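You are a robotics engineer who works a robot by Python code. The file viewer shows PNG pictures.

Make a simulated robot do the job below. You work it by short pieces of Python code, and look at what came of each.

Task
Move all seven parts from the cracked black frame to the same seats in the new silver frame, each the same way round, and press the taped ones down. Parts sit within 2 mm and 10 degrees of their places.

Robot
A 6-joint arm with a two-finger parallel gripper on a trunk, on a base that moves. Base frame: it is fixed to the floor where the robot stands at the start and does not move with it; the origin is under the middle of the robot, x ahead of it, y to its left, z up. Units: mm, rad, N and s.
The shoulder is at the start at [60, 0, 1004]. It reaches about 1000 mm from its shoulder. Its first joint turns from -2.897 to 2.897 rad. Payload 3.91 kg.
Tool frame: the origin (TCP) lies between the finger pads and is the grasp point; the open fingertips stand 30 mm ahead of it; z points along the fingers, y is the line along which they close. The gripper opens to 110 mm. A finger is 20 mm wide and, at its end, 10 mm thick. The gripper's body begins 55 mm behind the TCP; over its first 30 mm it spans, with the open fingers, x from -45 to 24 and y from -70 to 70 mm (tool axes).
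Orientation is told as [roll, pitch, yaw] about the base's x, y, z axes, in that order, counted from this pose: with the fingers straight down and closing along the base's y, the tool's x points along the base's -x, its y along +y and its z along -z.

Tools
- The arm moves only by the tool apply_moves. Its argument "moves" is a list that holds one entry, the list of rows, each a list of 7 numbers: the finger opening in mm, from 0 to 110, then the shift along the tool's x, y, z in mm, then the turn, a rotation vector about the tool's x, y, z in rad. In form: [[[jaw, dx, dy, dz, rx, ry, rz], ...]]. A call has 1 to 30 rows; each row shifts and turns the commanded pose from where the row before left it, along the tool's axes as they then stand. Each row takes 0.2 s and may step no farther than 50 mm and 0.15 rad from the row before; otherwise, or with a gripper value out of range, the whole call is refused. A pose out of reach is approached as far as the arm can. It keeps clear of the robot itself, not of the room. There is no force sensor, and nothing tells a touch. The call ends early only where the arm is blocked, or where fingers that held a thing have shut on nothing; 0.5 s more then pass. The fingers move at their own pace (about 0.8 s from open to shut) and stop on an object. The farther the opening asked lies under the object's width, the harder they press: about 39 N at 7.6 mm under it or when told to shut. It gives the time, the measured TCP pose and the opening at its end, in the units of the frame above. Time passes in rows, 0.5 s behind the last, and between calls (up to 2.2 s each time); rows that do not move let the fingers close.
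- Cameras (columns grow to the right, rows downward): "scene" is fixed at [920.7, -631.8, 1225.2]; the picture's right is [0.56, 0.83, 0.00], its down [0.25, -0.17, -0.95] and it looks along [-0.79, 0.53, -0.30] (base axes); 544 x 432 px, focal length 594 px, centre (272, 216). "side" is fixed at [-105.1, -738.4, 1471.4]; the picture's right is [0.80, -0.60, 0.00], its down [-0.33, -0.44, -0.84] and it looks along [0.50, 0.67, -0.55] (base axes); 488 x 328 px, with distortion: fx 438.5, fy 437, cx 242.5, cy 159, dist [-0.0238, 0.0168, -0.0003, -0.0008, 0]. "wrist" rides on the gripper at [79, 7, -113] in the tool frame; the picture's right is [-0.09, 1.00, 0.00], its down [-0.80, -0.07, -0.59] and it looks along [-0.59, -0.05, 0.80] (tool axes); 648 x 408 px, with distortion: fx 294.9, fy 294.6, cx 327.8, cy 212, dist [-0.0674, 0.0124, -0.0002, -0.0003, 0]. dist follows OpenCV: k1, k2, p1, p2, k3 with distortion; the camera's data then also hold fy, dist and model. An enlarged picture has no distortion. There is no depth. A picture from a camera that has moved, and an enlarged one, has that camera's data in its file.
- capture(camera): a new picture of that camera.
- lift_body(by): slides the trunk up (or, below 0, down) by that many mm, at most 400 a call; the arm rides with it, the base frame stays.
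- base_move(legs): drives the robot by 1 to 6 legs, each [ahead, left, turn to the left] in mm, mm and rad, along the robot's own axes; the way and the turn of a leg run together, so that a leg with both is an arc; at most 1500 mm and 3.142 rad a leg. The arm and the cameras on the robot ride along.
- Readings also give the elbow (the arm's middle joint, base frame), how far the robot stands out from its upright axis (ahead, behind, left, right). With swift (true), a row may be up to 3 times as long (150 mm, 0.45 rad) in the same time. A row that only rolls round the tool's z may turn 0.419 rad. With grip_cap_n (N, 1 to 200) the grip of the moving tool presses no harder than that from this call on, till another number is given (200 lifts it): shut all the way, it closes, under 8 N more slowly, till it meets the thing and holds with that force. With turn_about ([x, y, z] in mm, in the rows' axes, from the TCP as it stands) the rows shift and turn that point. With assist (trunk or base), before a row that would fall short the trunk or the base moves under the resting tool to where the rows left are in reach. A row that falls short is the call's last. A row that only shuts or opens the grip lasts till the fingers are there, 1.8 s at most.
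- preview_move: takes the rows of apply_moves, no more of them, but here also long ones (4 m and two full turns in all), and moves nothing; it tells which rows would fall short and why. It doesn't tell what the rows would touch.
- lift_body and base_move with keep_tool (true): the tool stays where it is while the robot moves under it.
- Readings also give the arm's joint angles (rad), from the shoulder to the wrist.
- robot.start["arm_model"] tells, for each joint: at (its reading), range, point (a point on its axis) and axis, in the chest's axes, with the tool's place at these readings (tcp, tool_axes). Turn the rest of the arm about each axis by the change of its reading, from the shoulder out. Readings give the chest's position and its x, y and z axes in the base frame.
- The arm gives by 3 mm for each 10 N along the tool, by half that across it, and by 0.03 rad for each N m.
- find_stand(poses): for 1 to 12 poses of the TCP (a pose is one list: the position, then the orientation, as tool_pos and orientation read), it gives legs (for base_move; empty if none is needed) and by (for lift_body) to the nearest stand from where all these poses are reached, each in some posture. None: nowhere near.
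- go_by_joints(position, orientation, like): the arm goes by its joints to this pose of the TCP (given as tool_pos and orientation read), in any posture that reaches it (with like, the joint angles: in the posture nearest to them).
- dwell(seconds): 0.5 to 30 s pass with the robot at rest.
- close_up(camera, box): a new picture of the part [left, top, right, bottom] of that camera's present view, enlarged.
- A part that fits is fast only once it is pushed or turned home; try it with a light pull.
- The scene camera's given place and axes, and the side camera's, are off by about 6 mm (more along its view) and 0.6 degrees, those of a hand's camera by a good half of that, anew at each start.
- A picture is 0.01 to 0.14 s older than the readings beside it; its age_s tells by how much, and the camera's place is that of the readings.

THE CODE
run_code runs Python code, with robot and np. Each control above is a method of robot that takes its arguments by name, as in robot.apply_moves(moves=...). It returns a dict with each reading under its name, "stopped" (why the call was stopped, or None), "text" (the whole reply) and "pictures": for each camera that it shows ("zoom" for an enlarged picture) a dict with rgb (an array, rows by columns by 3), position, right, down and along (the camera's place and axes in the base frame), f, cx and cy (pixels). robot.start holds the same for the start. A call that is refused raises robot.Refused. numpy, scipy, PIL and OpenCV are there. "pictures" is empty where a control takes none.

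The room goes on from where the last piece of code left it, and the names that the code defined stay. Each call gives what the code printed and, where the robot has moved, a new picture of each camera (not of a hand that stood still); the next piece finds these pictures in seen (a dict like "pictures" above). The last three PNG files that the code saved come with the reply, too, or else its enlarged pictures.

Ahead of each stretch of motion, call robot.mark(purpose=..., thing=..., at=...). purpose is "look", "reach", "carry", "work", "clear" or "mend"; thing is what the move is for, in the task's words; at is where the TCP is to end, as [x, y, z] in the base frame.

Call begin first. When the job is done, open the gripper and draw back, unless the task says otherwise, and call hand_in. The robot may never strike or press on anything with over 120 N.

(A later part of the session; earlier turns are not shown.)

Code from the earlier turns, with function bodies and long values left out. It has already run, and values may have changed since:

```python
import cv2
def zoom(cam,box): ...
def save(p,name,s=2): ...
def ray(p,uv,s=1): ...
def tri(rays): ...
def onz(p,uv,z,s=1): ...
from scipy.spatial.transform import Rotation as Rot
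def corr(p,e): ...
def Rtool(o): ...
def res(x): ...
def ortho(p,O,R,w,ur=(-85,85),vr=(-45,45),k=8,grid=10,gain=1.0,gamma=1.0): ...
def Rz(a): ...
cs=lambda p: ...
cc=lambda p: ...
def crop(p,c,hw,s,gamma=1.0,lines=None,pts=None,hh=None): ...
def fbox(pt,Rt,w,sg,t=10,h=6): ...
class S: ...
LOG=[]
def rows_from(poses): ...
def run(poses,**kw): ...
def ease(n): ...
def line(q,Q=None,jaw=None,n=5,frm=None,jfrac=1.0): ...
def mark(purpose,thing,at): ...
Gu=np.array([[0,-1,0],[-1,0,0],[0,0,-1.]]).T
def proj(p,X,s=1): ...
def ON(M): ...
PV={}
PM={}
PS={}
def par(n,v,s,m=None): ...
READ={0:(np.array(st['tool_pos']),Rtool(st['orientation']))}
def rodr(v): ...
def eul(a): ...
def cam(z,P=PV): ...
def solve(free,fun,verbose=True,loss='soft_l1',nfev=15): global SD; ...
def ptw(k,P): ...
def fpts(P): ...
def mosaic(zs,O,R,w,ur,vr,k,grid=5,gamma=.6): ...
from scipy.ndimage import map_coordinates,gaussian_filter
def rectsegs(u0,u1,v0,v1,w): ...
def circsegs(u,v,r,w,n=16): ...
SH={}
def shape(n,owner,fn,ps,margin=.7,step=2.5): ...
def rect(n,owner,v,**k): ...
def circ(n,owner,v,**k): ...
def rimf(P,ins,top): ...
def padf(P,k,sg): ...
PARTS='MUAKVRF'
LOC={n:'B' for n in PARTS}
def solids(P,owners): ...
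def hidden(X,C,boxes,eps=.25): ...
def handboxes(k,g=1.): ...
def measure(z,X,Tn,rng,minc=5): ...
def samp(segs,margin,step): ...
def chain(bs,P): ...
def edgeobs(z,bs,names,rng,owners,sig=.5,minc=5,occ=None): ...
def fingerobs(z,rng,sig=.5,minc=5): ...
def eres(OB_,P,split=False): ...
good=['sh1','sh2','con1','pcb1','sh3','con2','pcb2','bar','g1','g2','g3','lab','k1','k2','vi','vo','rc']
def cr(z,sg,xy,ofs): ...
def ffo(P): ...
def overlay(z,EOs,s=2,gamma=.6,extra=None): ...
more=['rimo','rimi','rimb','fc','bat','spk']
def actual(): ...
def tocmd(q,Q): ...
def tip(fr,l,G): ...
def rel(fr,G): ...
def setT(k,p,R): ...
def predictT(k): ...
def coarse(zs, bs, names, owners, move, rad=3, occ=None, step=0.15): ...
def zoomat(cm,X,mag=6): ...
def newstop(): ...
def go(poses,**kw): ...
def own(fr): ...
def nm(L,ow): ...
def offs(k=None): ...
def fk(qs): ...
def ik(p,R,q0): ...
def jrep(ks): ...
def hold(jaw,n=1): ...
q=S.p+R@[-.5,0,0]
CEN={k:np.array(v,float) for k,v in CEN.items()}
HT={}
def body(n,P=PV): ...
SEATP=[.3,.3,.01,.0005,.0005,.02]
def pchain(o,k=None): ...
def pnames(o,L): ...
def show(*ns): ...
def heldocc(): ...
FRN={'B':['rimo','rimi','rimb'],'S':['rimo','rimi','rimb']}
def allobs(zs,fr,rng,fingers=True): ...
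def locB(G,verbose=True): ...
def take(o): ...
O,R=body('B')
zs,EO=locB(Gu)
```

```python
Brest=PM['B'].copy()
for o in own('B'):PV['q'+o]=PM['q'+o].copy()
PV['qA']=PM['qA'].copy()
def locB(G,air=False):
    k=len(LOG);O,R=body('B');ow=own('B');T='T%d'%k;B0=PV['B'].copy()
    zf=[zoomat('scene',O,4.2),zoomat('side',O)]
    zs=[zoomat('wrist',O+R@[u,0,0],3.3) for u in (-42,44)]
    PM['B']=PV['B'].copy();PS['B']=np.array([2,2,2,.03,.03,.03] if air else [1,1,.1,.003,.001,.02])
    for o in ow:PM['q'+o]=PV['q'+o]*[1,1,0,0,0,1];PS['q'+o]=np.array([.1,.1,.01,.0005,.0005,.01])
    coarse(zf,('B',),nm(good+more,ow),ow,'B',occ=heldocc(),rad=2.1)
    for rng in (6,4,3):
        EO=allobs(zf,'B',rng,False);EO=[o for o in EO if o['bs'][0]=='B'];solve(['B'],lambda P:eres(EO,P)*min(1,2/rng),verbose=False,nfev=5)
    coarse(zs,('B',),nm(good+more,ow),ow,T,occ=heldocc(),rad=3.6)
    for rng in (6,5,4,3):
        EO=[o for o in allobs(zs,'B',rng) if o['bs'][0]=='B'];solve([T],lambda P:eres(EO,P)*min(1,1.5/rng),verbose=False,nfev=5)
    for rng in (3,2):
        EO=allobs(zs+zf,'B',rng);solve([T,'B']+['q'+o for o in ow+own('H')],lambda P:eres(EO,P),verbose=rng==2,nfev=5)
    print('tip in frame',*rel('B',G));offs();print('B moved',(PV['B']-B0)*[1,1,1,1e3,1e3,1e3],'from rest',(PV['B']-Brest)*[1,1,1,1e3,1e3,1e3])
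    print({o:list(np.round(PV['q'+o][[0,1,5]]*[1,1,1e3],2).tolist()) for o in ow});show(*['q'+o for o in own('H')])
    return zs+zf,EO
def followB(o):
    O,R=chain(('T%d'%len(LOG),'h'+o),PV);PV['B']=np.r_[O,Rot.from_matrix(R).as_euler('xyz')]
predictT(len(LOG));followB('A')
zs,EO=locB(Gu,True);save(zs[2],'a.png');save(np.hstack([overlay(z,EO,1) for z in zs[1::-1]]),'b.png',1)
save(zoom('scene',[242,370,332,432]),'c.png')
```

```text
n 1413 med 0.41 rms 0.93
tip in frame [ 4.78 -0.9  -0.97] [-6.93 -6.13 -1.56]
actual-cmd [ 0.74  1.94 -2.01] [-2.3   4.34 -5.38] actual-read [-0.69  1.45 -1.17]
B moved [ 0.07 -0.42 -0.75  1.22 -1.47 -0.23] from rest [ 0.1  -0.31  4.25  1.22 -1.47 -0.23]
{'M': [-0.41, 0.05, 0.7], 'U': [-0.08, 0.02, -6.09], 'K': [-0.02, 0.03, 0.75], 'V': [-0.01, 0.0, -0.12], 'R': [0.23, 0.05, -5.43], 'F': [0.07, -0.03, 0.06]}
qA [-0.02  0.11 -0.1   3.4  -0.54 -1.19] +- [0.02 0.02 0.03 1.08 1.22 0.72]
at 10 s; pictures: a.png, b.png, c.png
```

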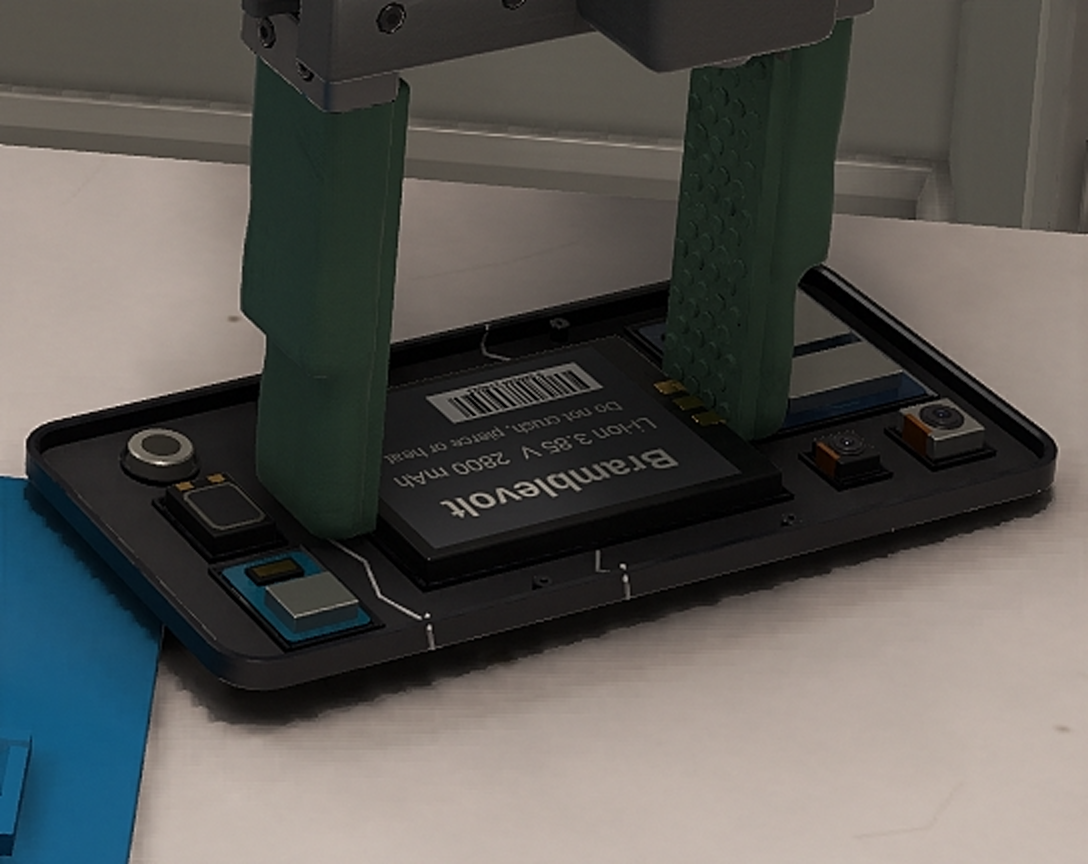

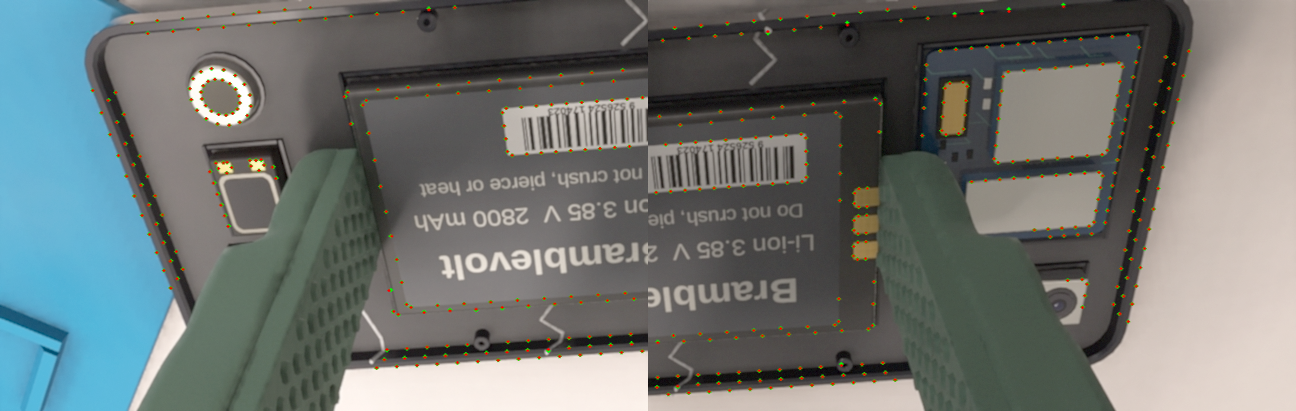

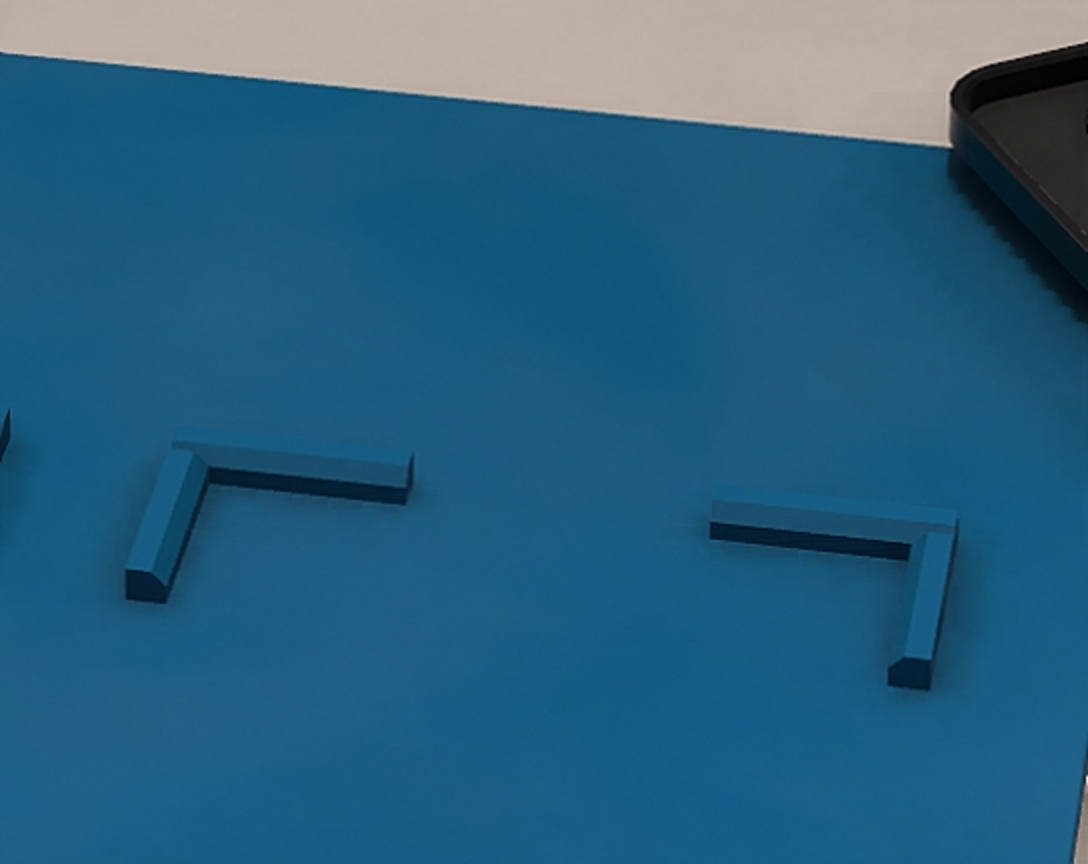

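```python
mark('work','battery',S.p)
def dwell(s):
    r=robot.dwell(seconds=s);S.last=r;LOG.append((S.p.copy(),S.R.copy(),S.jaw,{k:v for k,v in r.items() if k!='pictures'}));newstop();print(r['time'],r['tool_pos'],r['grip_width']);return r
dwell(4)
zs,EO=locB(Gu,True);save(zs[2],'a.png');save(np.hstack([overlay(z,EO,1) for z in zs[1::-1]]),'b.png',1)
```

```text
14.0 [445.1, -139.8, 840.1] 63.5
n 1521 med 0.36 rms 0.8
tip in frame [ 4.79 -0.9  -0.99] [-6.96 -6.02 -1.61]
actual-cmd [ 1.54  2.61 -2.38] [-1.15  5.05 -4.89] actual-read [ 0.    2.11 -1.54]
B moved [ 0.77  0.71 -0.35 -0.88  0.89  0.56] from rest [ 0.87  0.4   3.9   0.35 -0.58  0.33]
{'M': [-0.41, 0.04, 0.19], 'U': [-0.06, 0.05, -5.86], 'K': [-0.04, -0.01, 0.43], 'V': [-0.02, -0.0, -0.13], 'R': [0.23, 0.05, -6.65], 'F': [0.07, -0.02, 0.43]}
qA [-0.02  0.05 -0.04 -0.23  0.41 -0.46] +- [0.02 0.02 0.03 0.99 1.04 0.64]
at 14 s; pictures: scene, wrist, side, a.png, b.png
```

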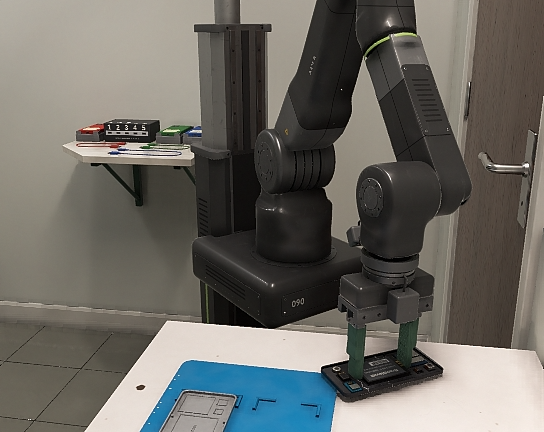

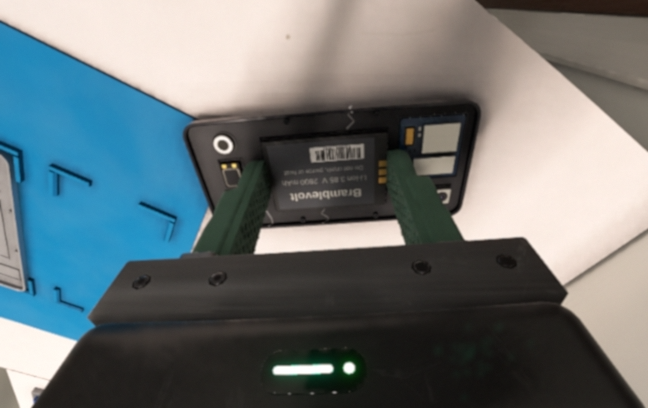

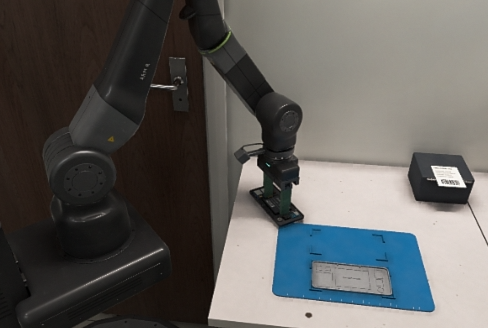

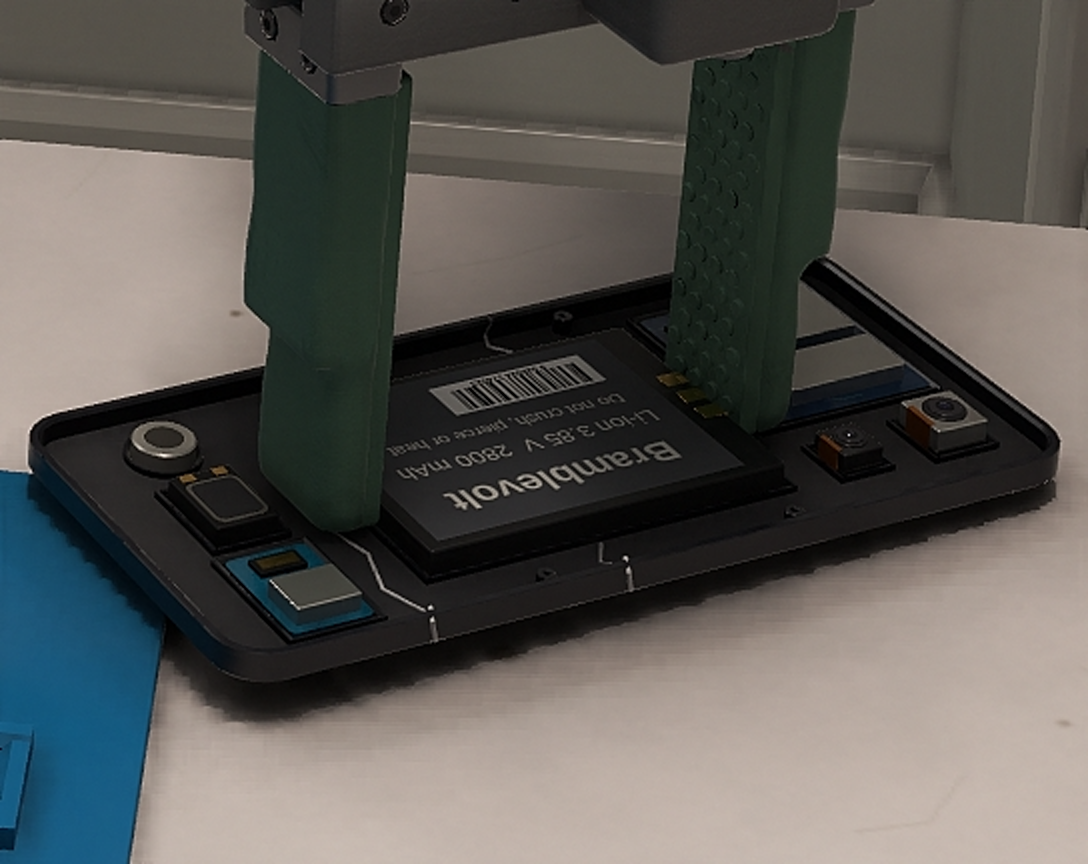

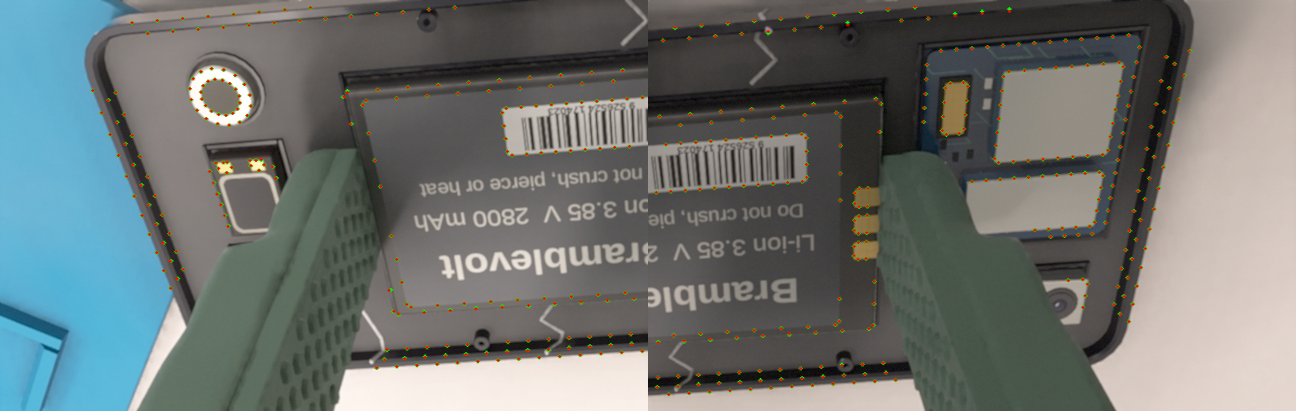

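```python
O,R=body('B');p,Q=actual()
def about(c,rv,d):
    # commanded pose after turning about real point c by rv and shifting by d
    p,Q=actual();r=rodr(rv);return S.p+(c+r@(p-c)-p)+d,r@S.R
q,Q=about(O+R@[5,0,-2.6],R@[0,-.07,0],R@[0,0,-1.9])
mark('work','battery',q)
r=go(line(q,Q,0,n=6))
followB('A')
z=zoomat('scene',O,4.2);save(z,'a.png');save(zoomat('wrist',O,2),'b.png');save(zoomat('side',O),'c.png')
```

```text
t 15.6 stopped None cmd [ 443.95 -138.17  838.88] read-cmd [-1.25  0.37 -0.38] rot err mrad [ 2.23 -1.49 -2.48] jaw 0 63.5
at 16 s; pictures: scene, wrist, side, a.png, b.png, c.png
```

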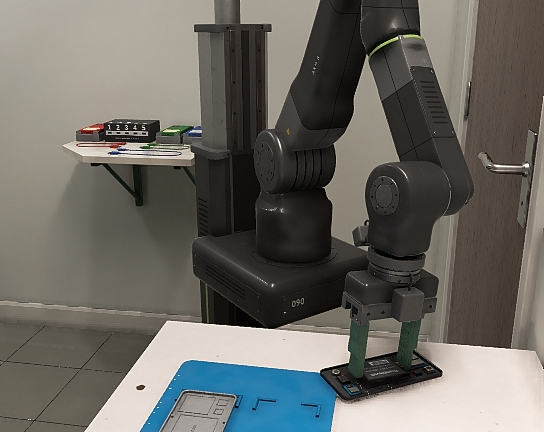

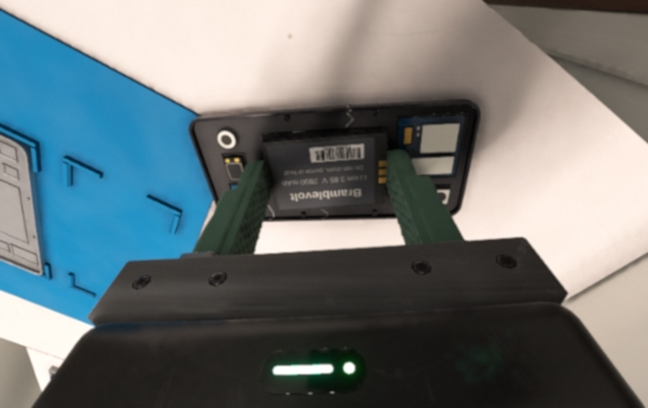

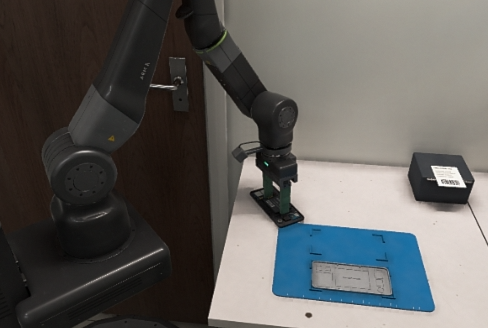

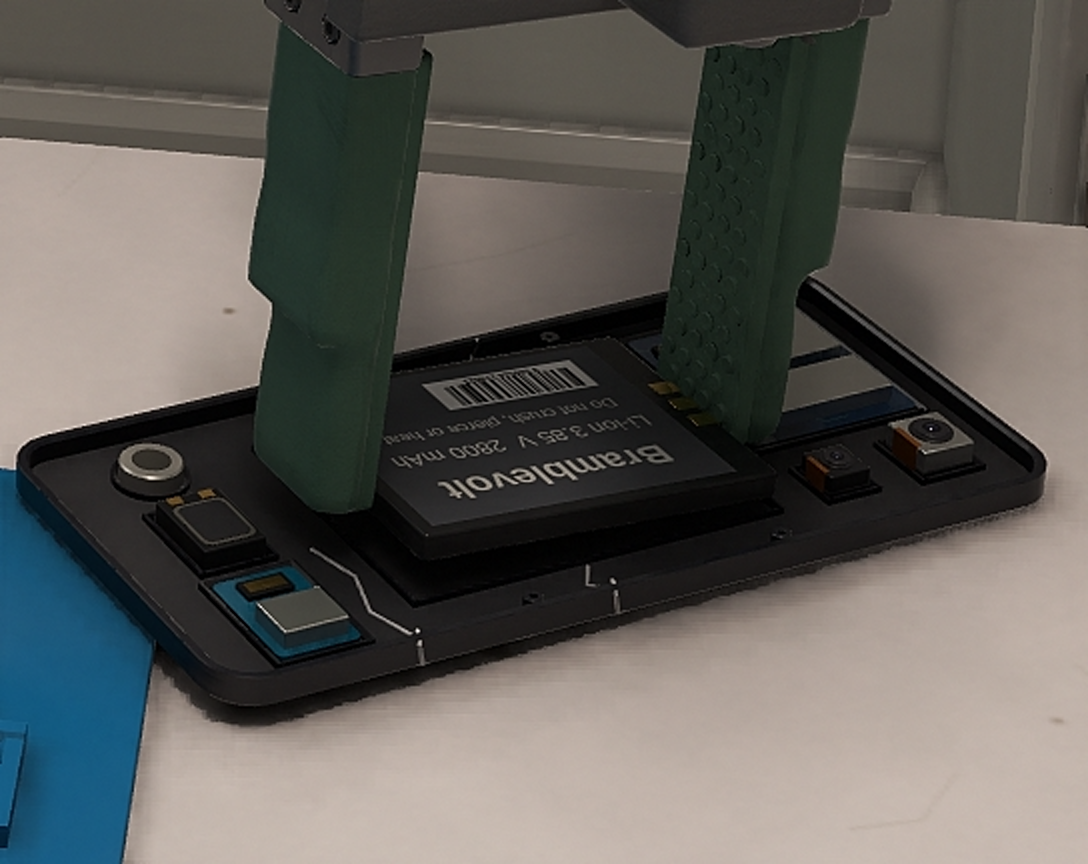

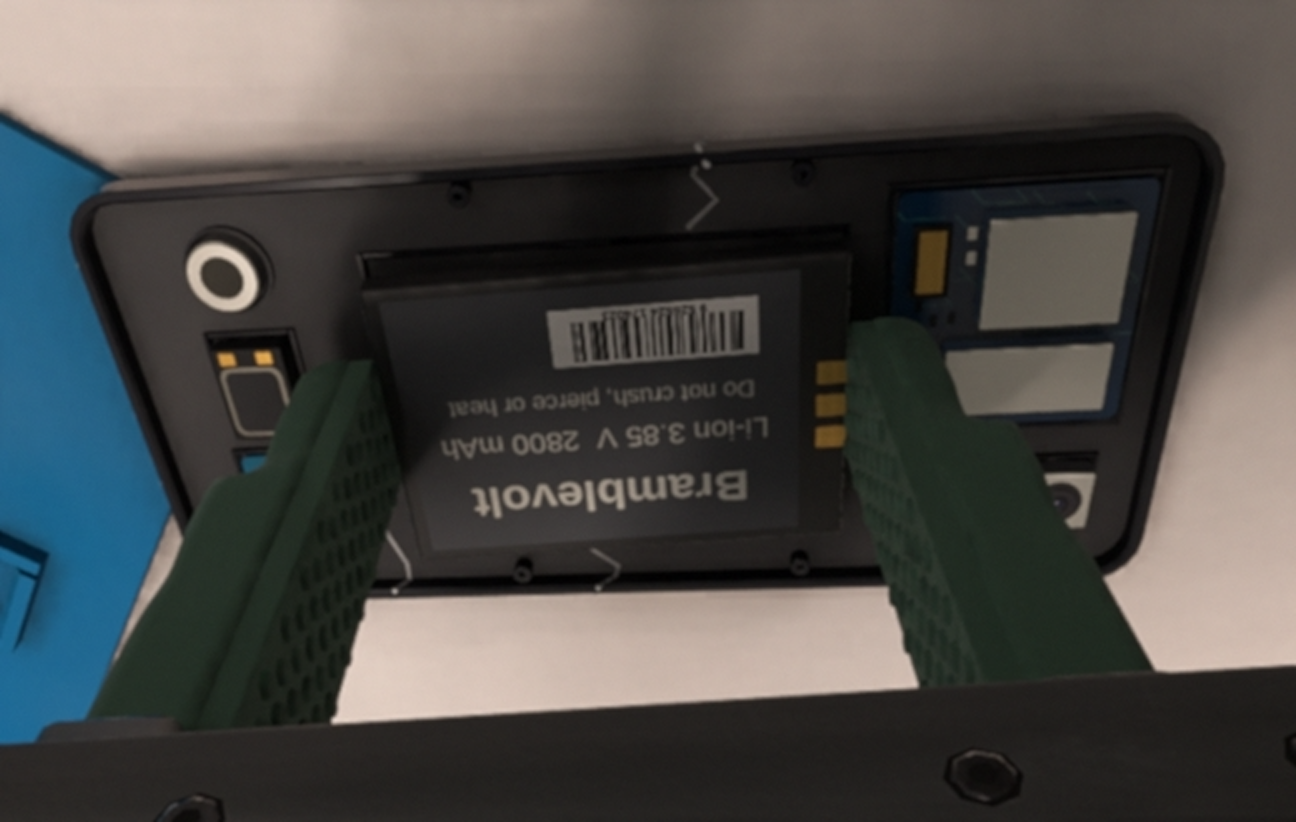

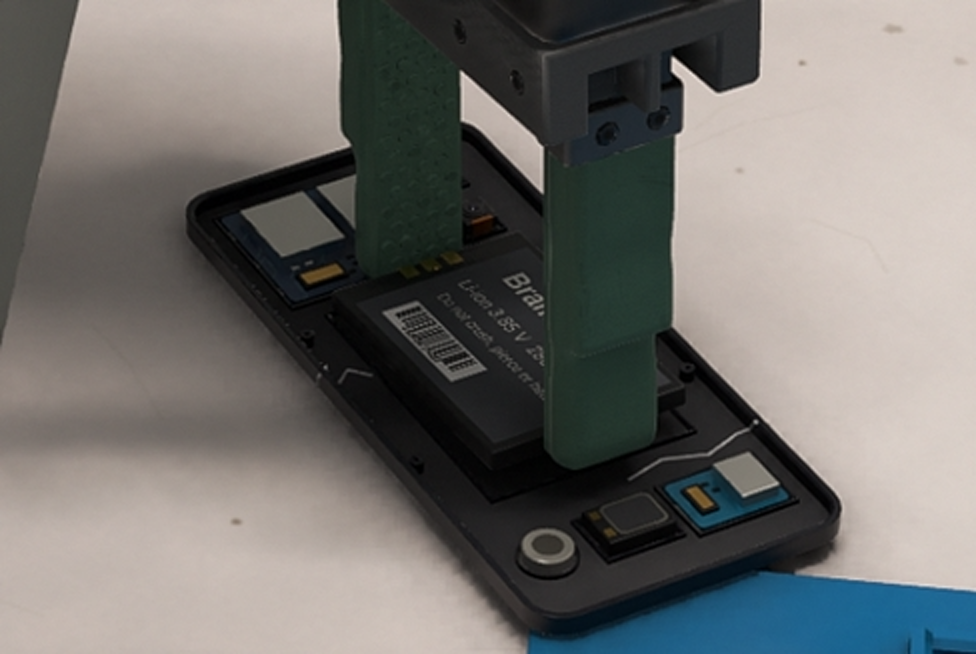

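```python
PV['B']=Brest.copy()
zs,EO=locB(Gu);Brest=PV['B'].copy()
def arc(q,Q,jaw=None,h=45,n=14,j0=0.15):
    p,R,j=S.p,S.R,S.jaw;jaw=j if jaw is None else jaw;up=np.array([0,0,h]);rv=Rot.from_matrix(Q@R.T).as_rotvec();out=[]
    for s in ease(n):
        b=3*s*s-2*s**3;out.append((p+(q-p)*b+up*4*s*(1-s),rodr(rv*b)@R,jaw if s>j0 else j))
    return out
OFF=np.array([1.2,2.4,-1.2]);OFR=np.array([0,.002,-.003])
def nomcmd(q,Q): return q-OFF,rodr(-OFR)@Q
mark('carry','battery',tip('S',[4.8,-.9,-1],Gu)[0])
q,Q=nomcmd(*tip('S',[4.8,-.9,7],Gu))
r=go(arc(q,Q,0))
O,R=body('S')
W3=[zoomat('wrist',O+R@[u,v,0],4.5) for u,v in [(-50,-16),(-52,16),(5,-16),(5,16),(54,-16),(54,16)]]
T3=[zoomat('scene',O+R@[-30,0,0]),zoomat('side',O,5)]
save(np.vstack([np.hstack([W3[4]['rgb'],W3[0]['rgb']]),np.hstack([W3[2]['rgb'],W3[3]['rgb']])]),'w.png',1);save(T3[0],'a.png');save(T3[1],'b.png')
```

```text
n 1380 med 0.51 rms 1.0
tip in frame [ 5.18 -0.24  1.37] [ 15.86 -72.84  -4.9 ]
actual-cmd [ 1.52  1.05 -1.97] [ -2.25 -18.49  -5.22] actual-read [ 2.77  0.68 -1.59]
B moved [ 0.95 -0.68  0.02  0.46 -0.66  2.01] from rest [ 0.95 -0.68  0.02  0.46 -0.66  2.01]
{'M': [-0.7, 0.09, 5.32], 'U': [0.03, -0.04, -2.57], 'K': [0.1, -0.14, 2.94], 'V': [0.07, -0.06, -0.4], 'R': [0.24, 0.04, -7.77], 'F': [0.05, -0.01, -0.03]}
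qA [-0.05  0.06  0.    0.15  3.41  1.  ] +- [0.02 0.02 0.03 1.09 1.43 0.8 ]
Traceback (most recent call last):
  File "code24", line 13, in <module>
    r=go(arc(q,Q,0))
  File "code16", line 16, in go
    r=run(poses,**kw);newstop();return r
  File "code8", line 10, in run
    r=robot.apply_moves(moves=[rows_from(poses)],**kw)
Refused: row 7 steps farther than a row can; nothing moved
at 16 s; pictures: scene, wrist, side, 106_zoom.png, 107_zoom.png, 108_zoom.png
```

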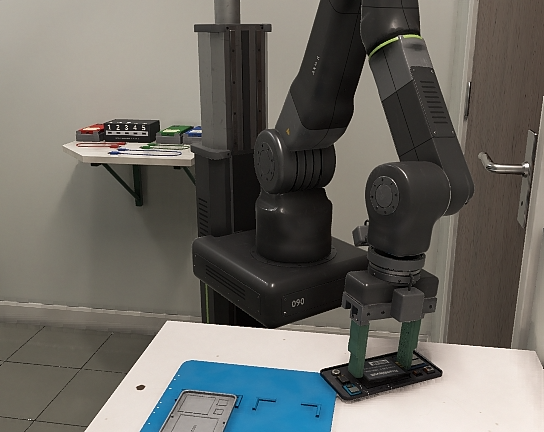

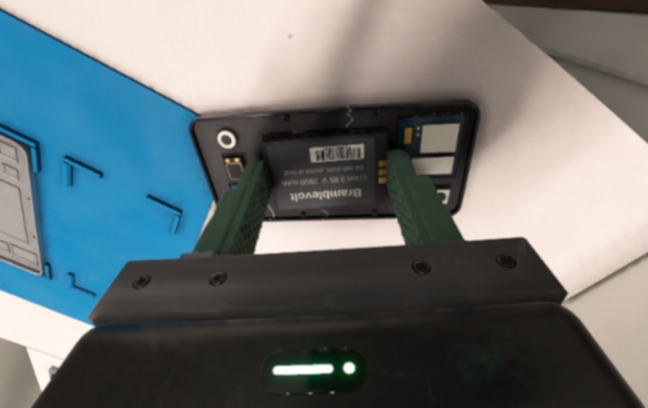

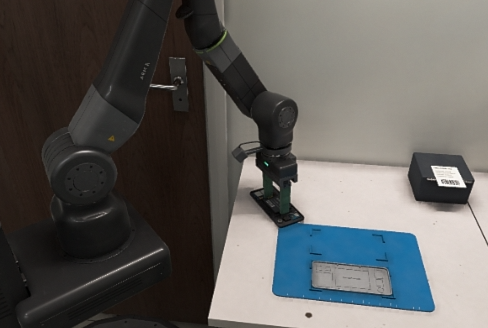

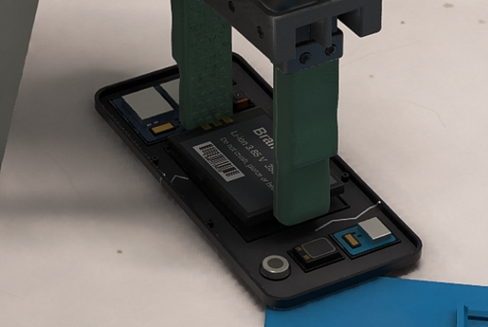

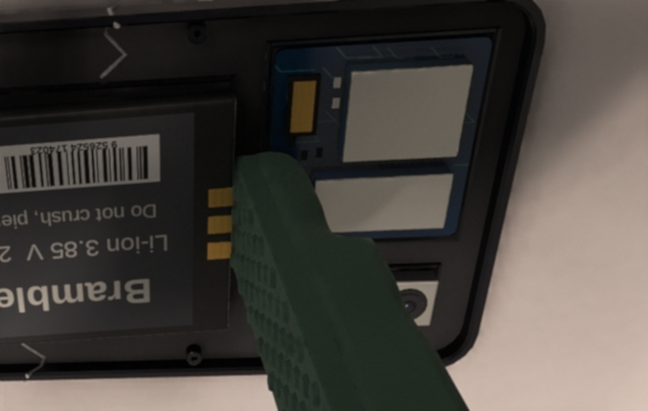

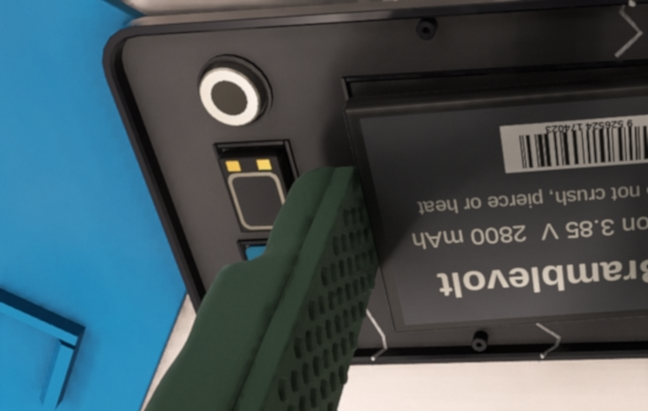

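```python
_arc=arc
def arc(q,Q,jaw=None,h=45,n=12,j0=.15):
    while True:
        ps=_arc(q,Q,jaw,h,n,j0);rw=np.array(rows_from(ps))
        if np.linalg.norm(rw[:,1:4],axis=1).max()<48 and np.linalg.norm(rw[:,4:],axis=1).max()<.147:return ps
        n+=1
mark('carry','battery',tip('S',[4.8,-.9,-1],Gu)[0])
q,Q=nomcmd(*tip('S',[4.8,-.9,7],Gu))
r=go(arc(q,Q,0))
O,R=body('S')
W3=[zoomat('wrist',O+R@[u,v,0],4.5) for u,v in [(-50,-16),(-52,16),(5,-16),(5,16),(54,-16),(54,16)]]
T3=[zoomat('scene',O+R@[-30,0,0]),zoomat('side',O,5)]
save(np.vstack([np.hstack([W3[4]['rgb'],W3[0]['rgb']]),np.hstack([W3[2]['rgb'],W3[3]['rgb']])]),'w.png',1);save(T3[0],'a.png');save(T3[1],'b.png')
```

```text
t 19.2 stopped None cmd [ 415.87 -400.02  844.73] read-cmd [ 2.13  0.32 -0.83] rot err mrad [0.59 2.68 7.04] jaw 0 63.5
at 19 s; pictures: scene, wrist, side, w.png, a.png, b.png
```

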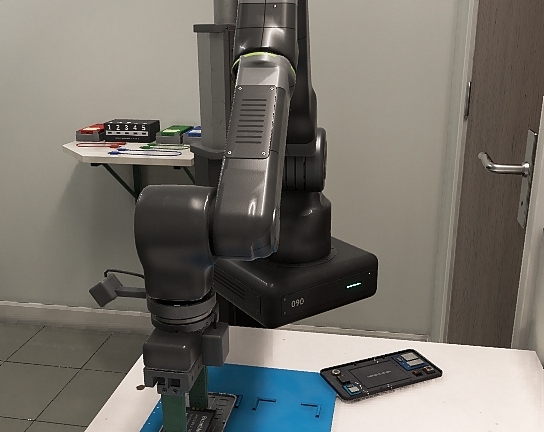

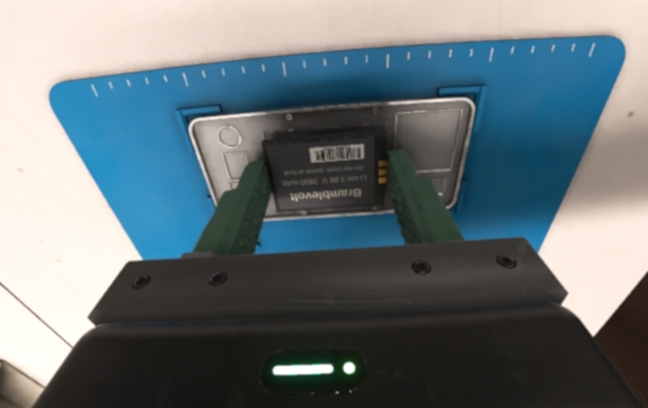

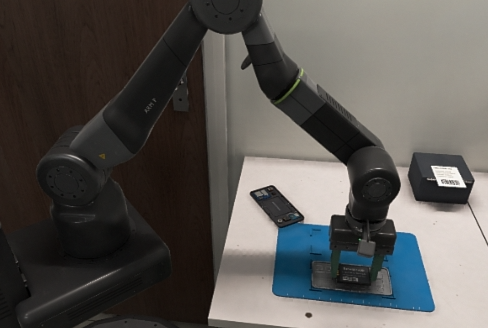

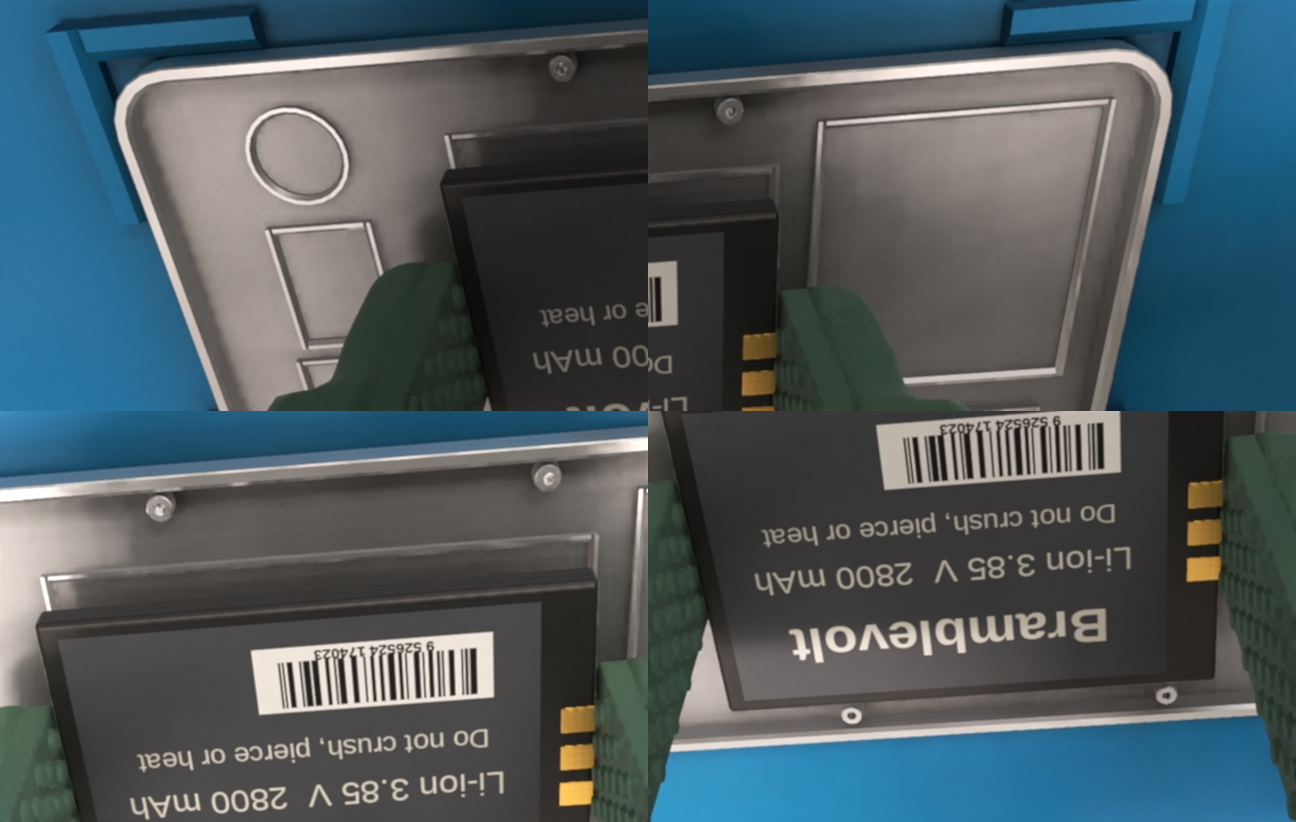

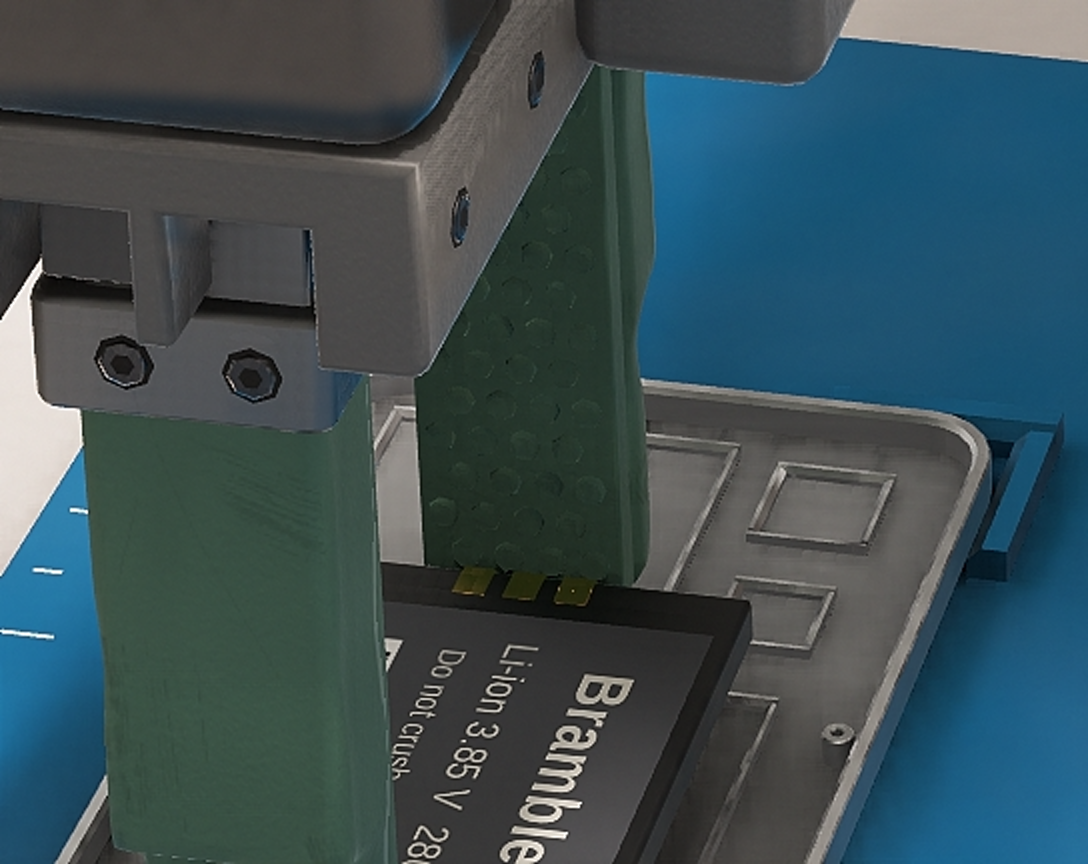

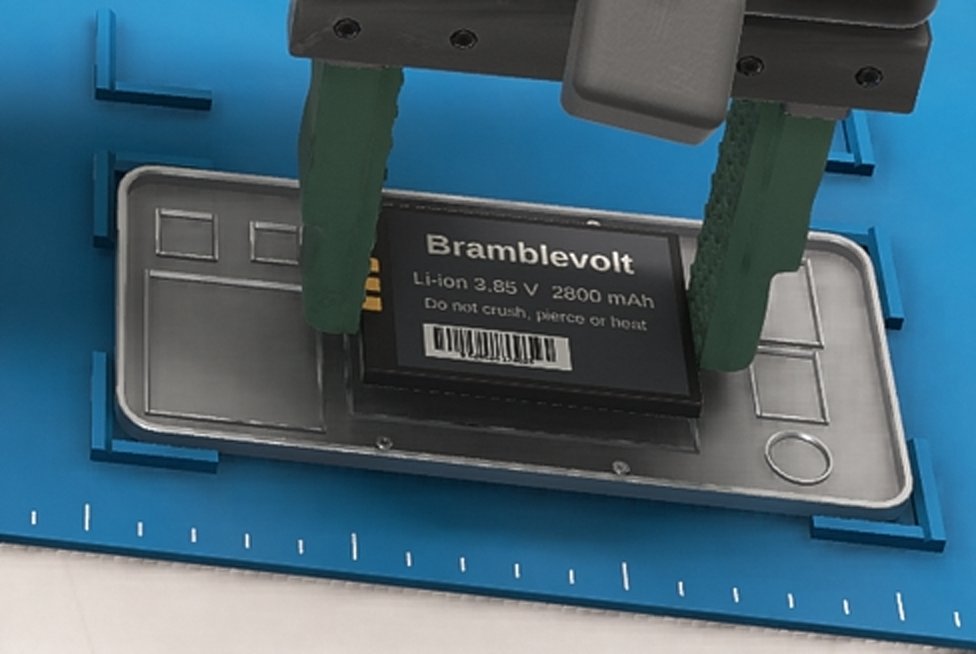

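```python
def predictT(k):
    c=LOG[k-1];rp,rR=READ[k];p=c[0]+OFF;p2=rp+[1,1.4,-.8]
    if np.linalg.norm(p-p2)>3.5:p=p2
    else:p=.7*p+.3*p2
    e=Rot.from_matrix(rR@c[1].T).as_rotvec()
    setT(k,p,rodr(.8*e+[0,.0015,-.003])@c[1])
def coarse3(zs,items,move,rad=3,zr=(-2.4,2.4),step=.3,blur=.22):
    g=np.arange(-rad,rad+.01,step);gz=np.arange(zr[0],zr[1]+.01,step);D=np.array([[a,b,c] for a in g for b in g for c in gz]);tot=np.zeros(len(D))
    for z in zs:
        q=cam(z);os_=[o for o in items if o['z'] is z];Xs=[];ns=[];sgn=[]
        for o in os_:
            sg=(move in o['bs'])-(z['cam']=='wrist' and move[0]=='T')
            if sg==0:continue
            O,R=chain(o['bs'],PV);s=o['fn'](PV);I=o['I'];Xs.append((s[I,0]+(s[I,1]-s[I,0])*o['T'][:,None])@R.T+O);ns.append(o['n']);sgn.append(np.full(len(I),sg))
        if not Xs:continue
        X=np.vstack(Xs);n=np.vstack(ns);sg=np.concatenate(sgn);uv=proj(q,X)
        J=np.stack([((proj(q,X+e)-uv)*n).sum(1)*sg for e in np.eye(3)],1)
        b=max(.8,blur*q['f']/np.linalg.norm(X.mean(0)-q['position']))
        sm=gaussian_filter(np.sqrt(np.asarray(z['rgb'],np.float32)),(b,b,0))
        s=np.arange(-80,81);G=(uv[:,None]+s[None,:,None]*n[:,None]).astype(np.float32)
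        pr=cv2.remap(sm,G[...,0],G[...,1],cv2.INTER_LINEAR,borderMode=cv2.BORDER_REPLICATE);gr=np.sqrt(b*np.linalg.norm(np.gradient(pr,axis=1),axis=2))
        for i in range(len(X)): tot+=np.interp(D@J[i],s,gr[i])
    d=D[tot.argmax()];PV[move][:3]+=d;return d
def allobs(zs,fr,rng,fingers=True,minc=1.):
    EO=[];ow=own(fr);occ=heldocc();a,b=5*minc,2.5*minc
    for z in zs:
        g=rng if z['cam']=='wrist' else max(2,rng*.7)
        EO+=edgeobs(z,(fr,),FRN[fr],g,ow,sig=.7,minc=b,occ=occ)
        if fr=='S' and 'X' in PV: EO+=edgeobs(z,('X',),MATN,g,None,minc=a,occ=occ+[(('S',),np.array([[-74,78,-35.5,35.5,-4,1.]]))])
        for o in ow: EO+=edgeobs(z,pchain(o),pnames(o,good),g,ow,occ=occ,minc=a)+edgeobs(z,pchain(o),pnames(o,more),g,ow,sig=1.,minc=b,occ=occ)
        for o in own('H'): EO+=edgeobs(z,pchain(o),pnames(o,good),g,o,minc=a)+edgeobs(z,pchain(o),pnames(o,more),g,o,sig=1.,minc=b)
        if fingers and z['cam']!='wrist': EO+=fingerobs(z,g,minc=3*minc)
    return EO
k=len(LOG);T='T%d'%k;predictT(k);PV['qA']=PM['qA'].copy()
print(coarse3(W3+T3,allobs(W3+T3,'S',2,minc=-1),T))
for rng in (4,3,2):
    EO=allobs(W3+T3,'S',rng);solve([T,'qA'],lambda P:eres(EO,P)*min(1,2/rng),nfev=6)
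print(rel('S',Gu));offs();show(T,'qA')
W3m=[zoomat('wrist',O+R@[u,-48,-4],3.5) for u in (-70,0,70)]
save(mosaic(W3m,O,R,-4.2,(-125,125),(-68,-28),6,10,1),'o1.png',1)
save(mosaic(W3,O,R,-1.7,(-82,84),(-42,42),9,5,1),'o2.png',1)
save(np.vstack([np.hstack([overlay(z,EO,1,1) for z in (W3[4],W3[0])]),np.hstack([overlay(z,EO,1,1) for z in (W3[5],W3[1])])]),'b.png',1)
```

```text
[-0.6 -0.  -0. ]
n 1026 med 0.23 rms 0.8
n 1016 med 0.28 rms 0.92
n 1000 med 0.36 rms 0.91
(array([ 5.12, -1.13,  7.11]), array([2.  , 1.9 , 7.01]))
actual-cmd [ 1.26  1.93 -1.09] [2.75 1.93 4.01] actual-read [-0.87  1.61 -0.26]
T9 [-0.87  1.61 -0.26  2.16 -0.74 -3.02] +- [0.03 0.03 0.02 0.54 0.53 0.3 ]
qA [-0.02  0.03  0.04 -0.74 -1.32 -0.88] +- [0.01 0.01 0.02 0.77 0.77 0.4 ]
at 19 s; pictures: o1.png, o2.png, b.png
```

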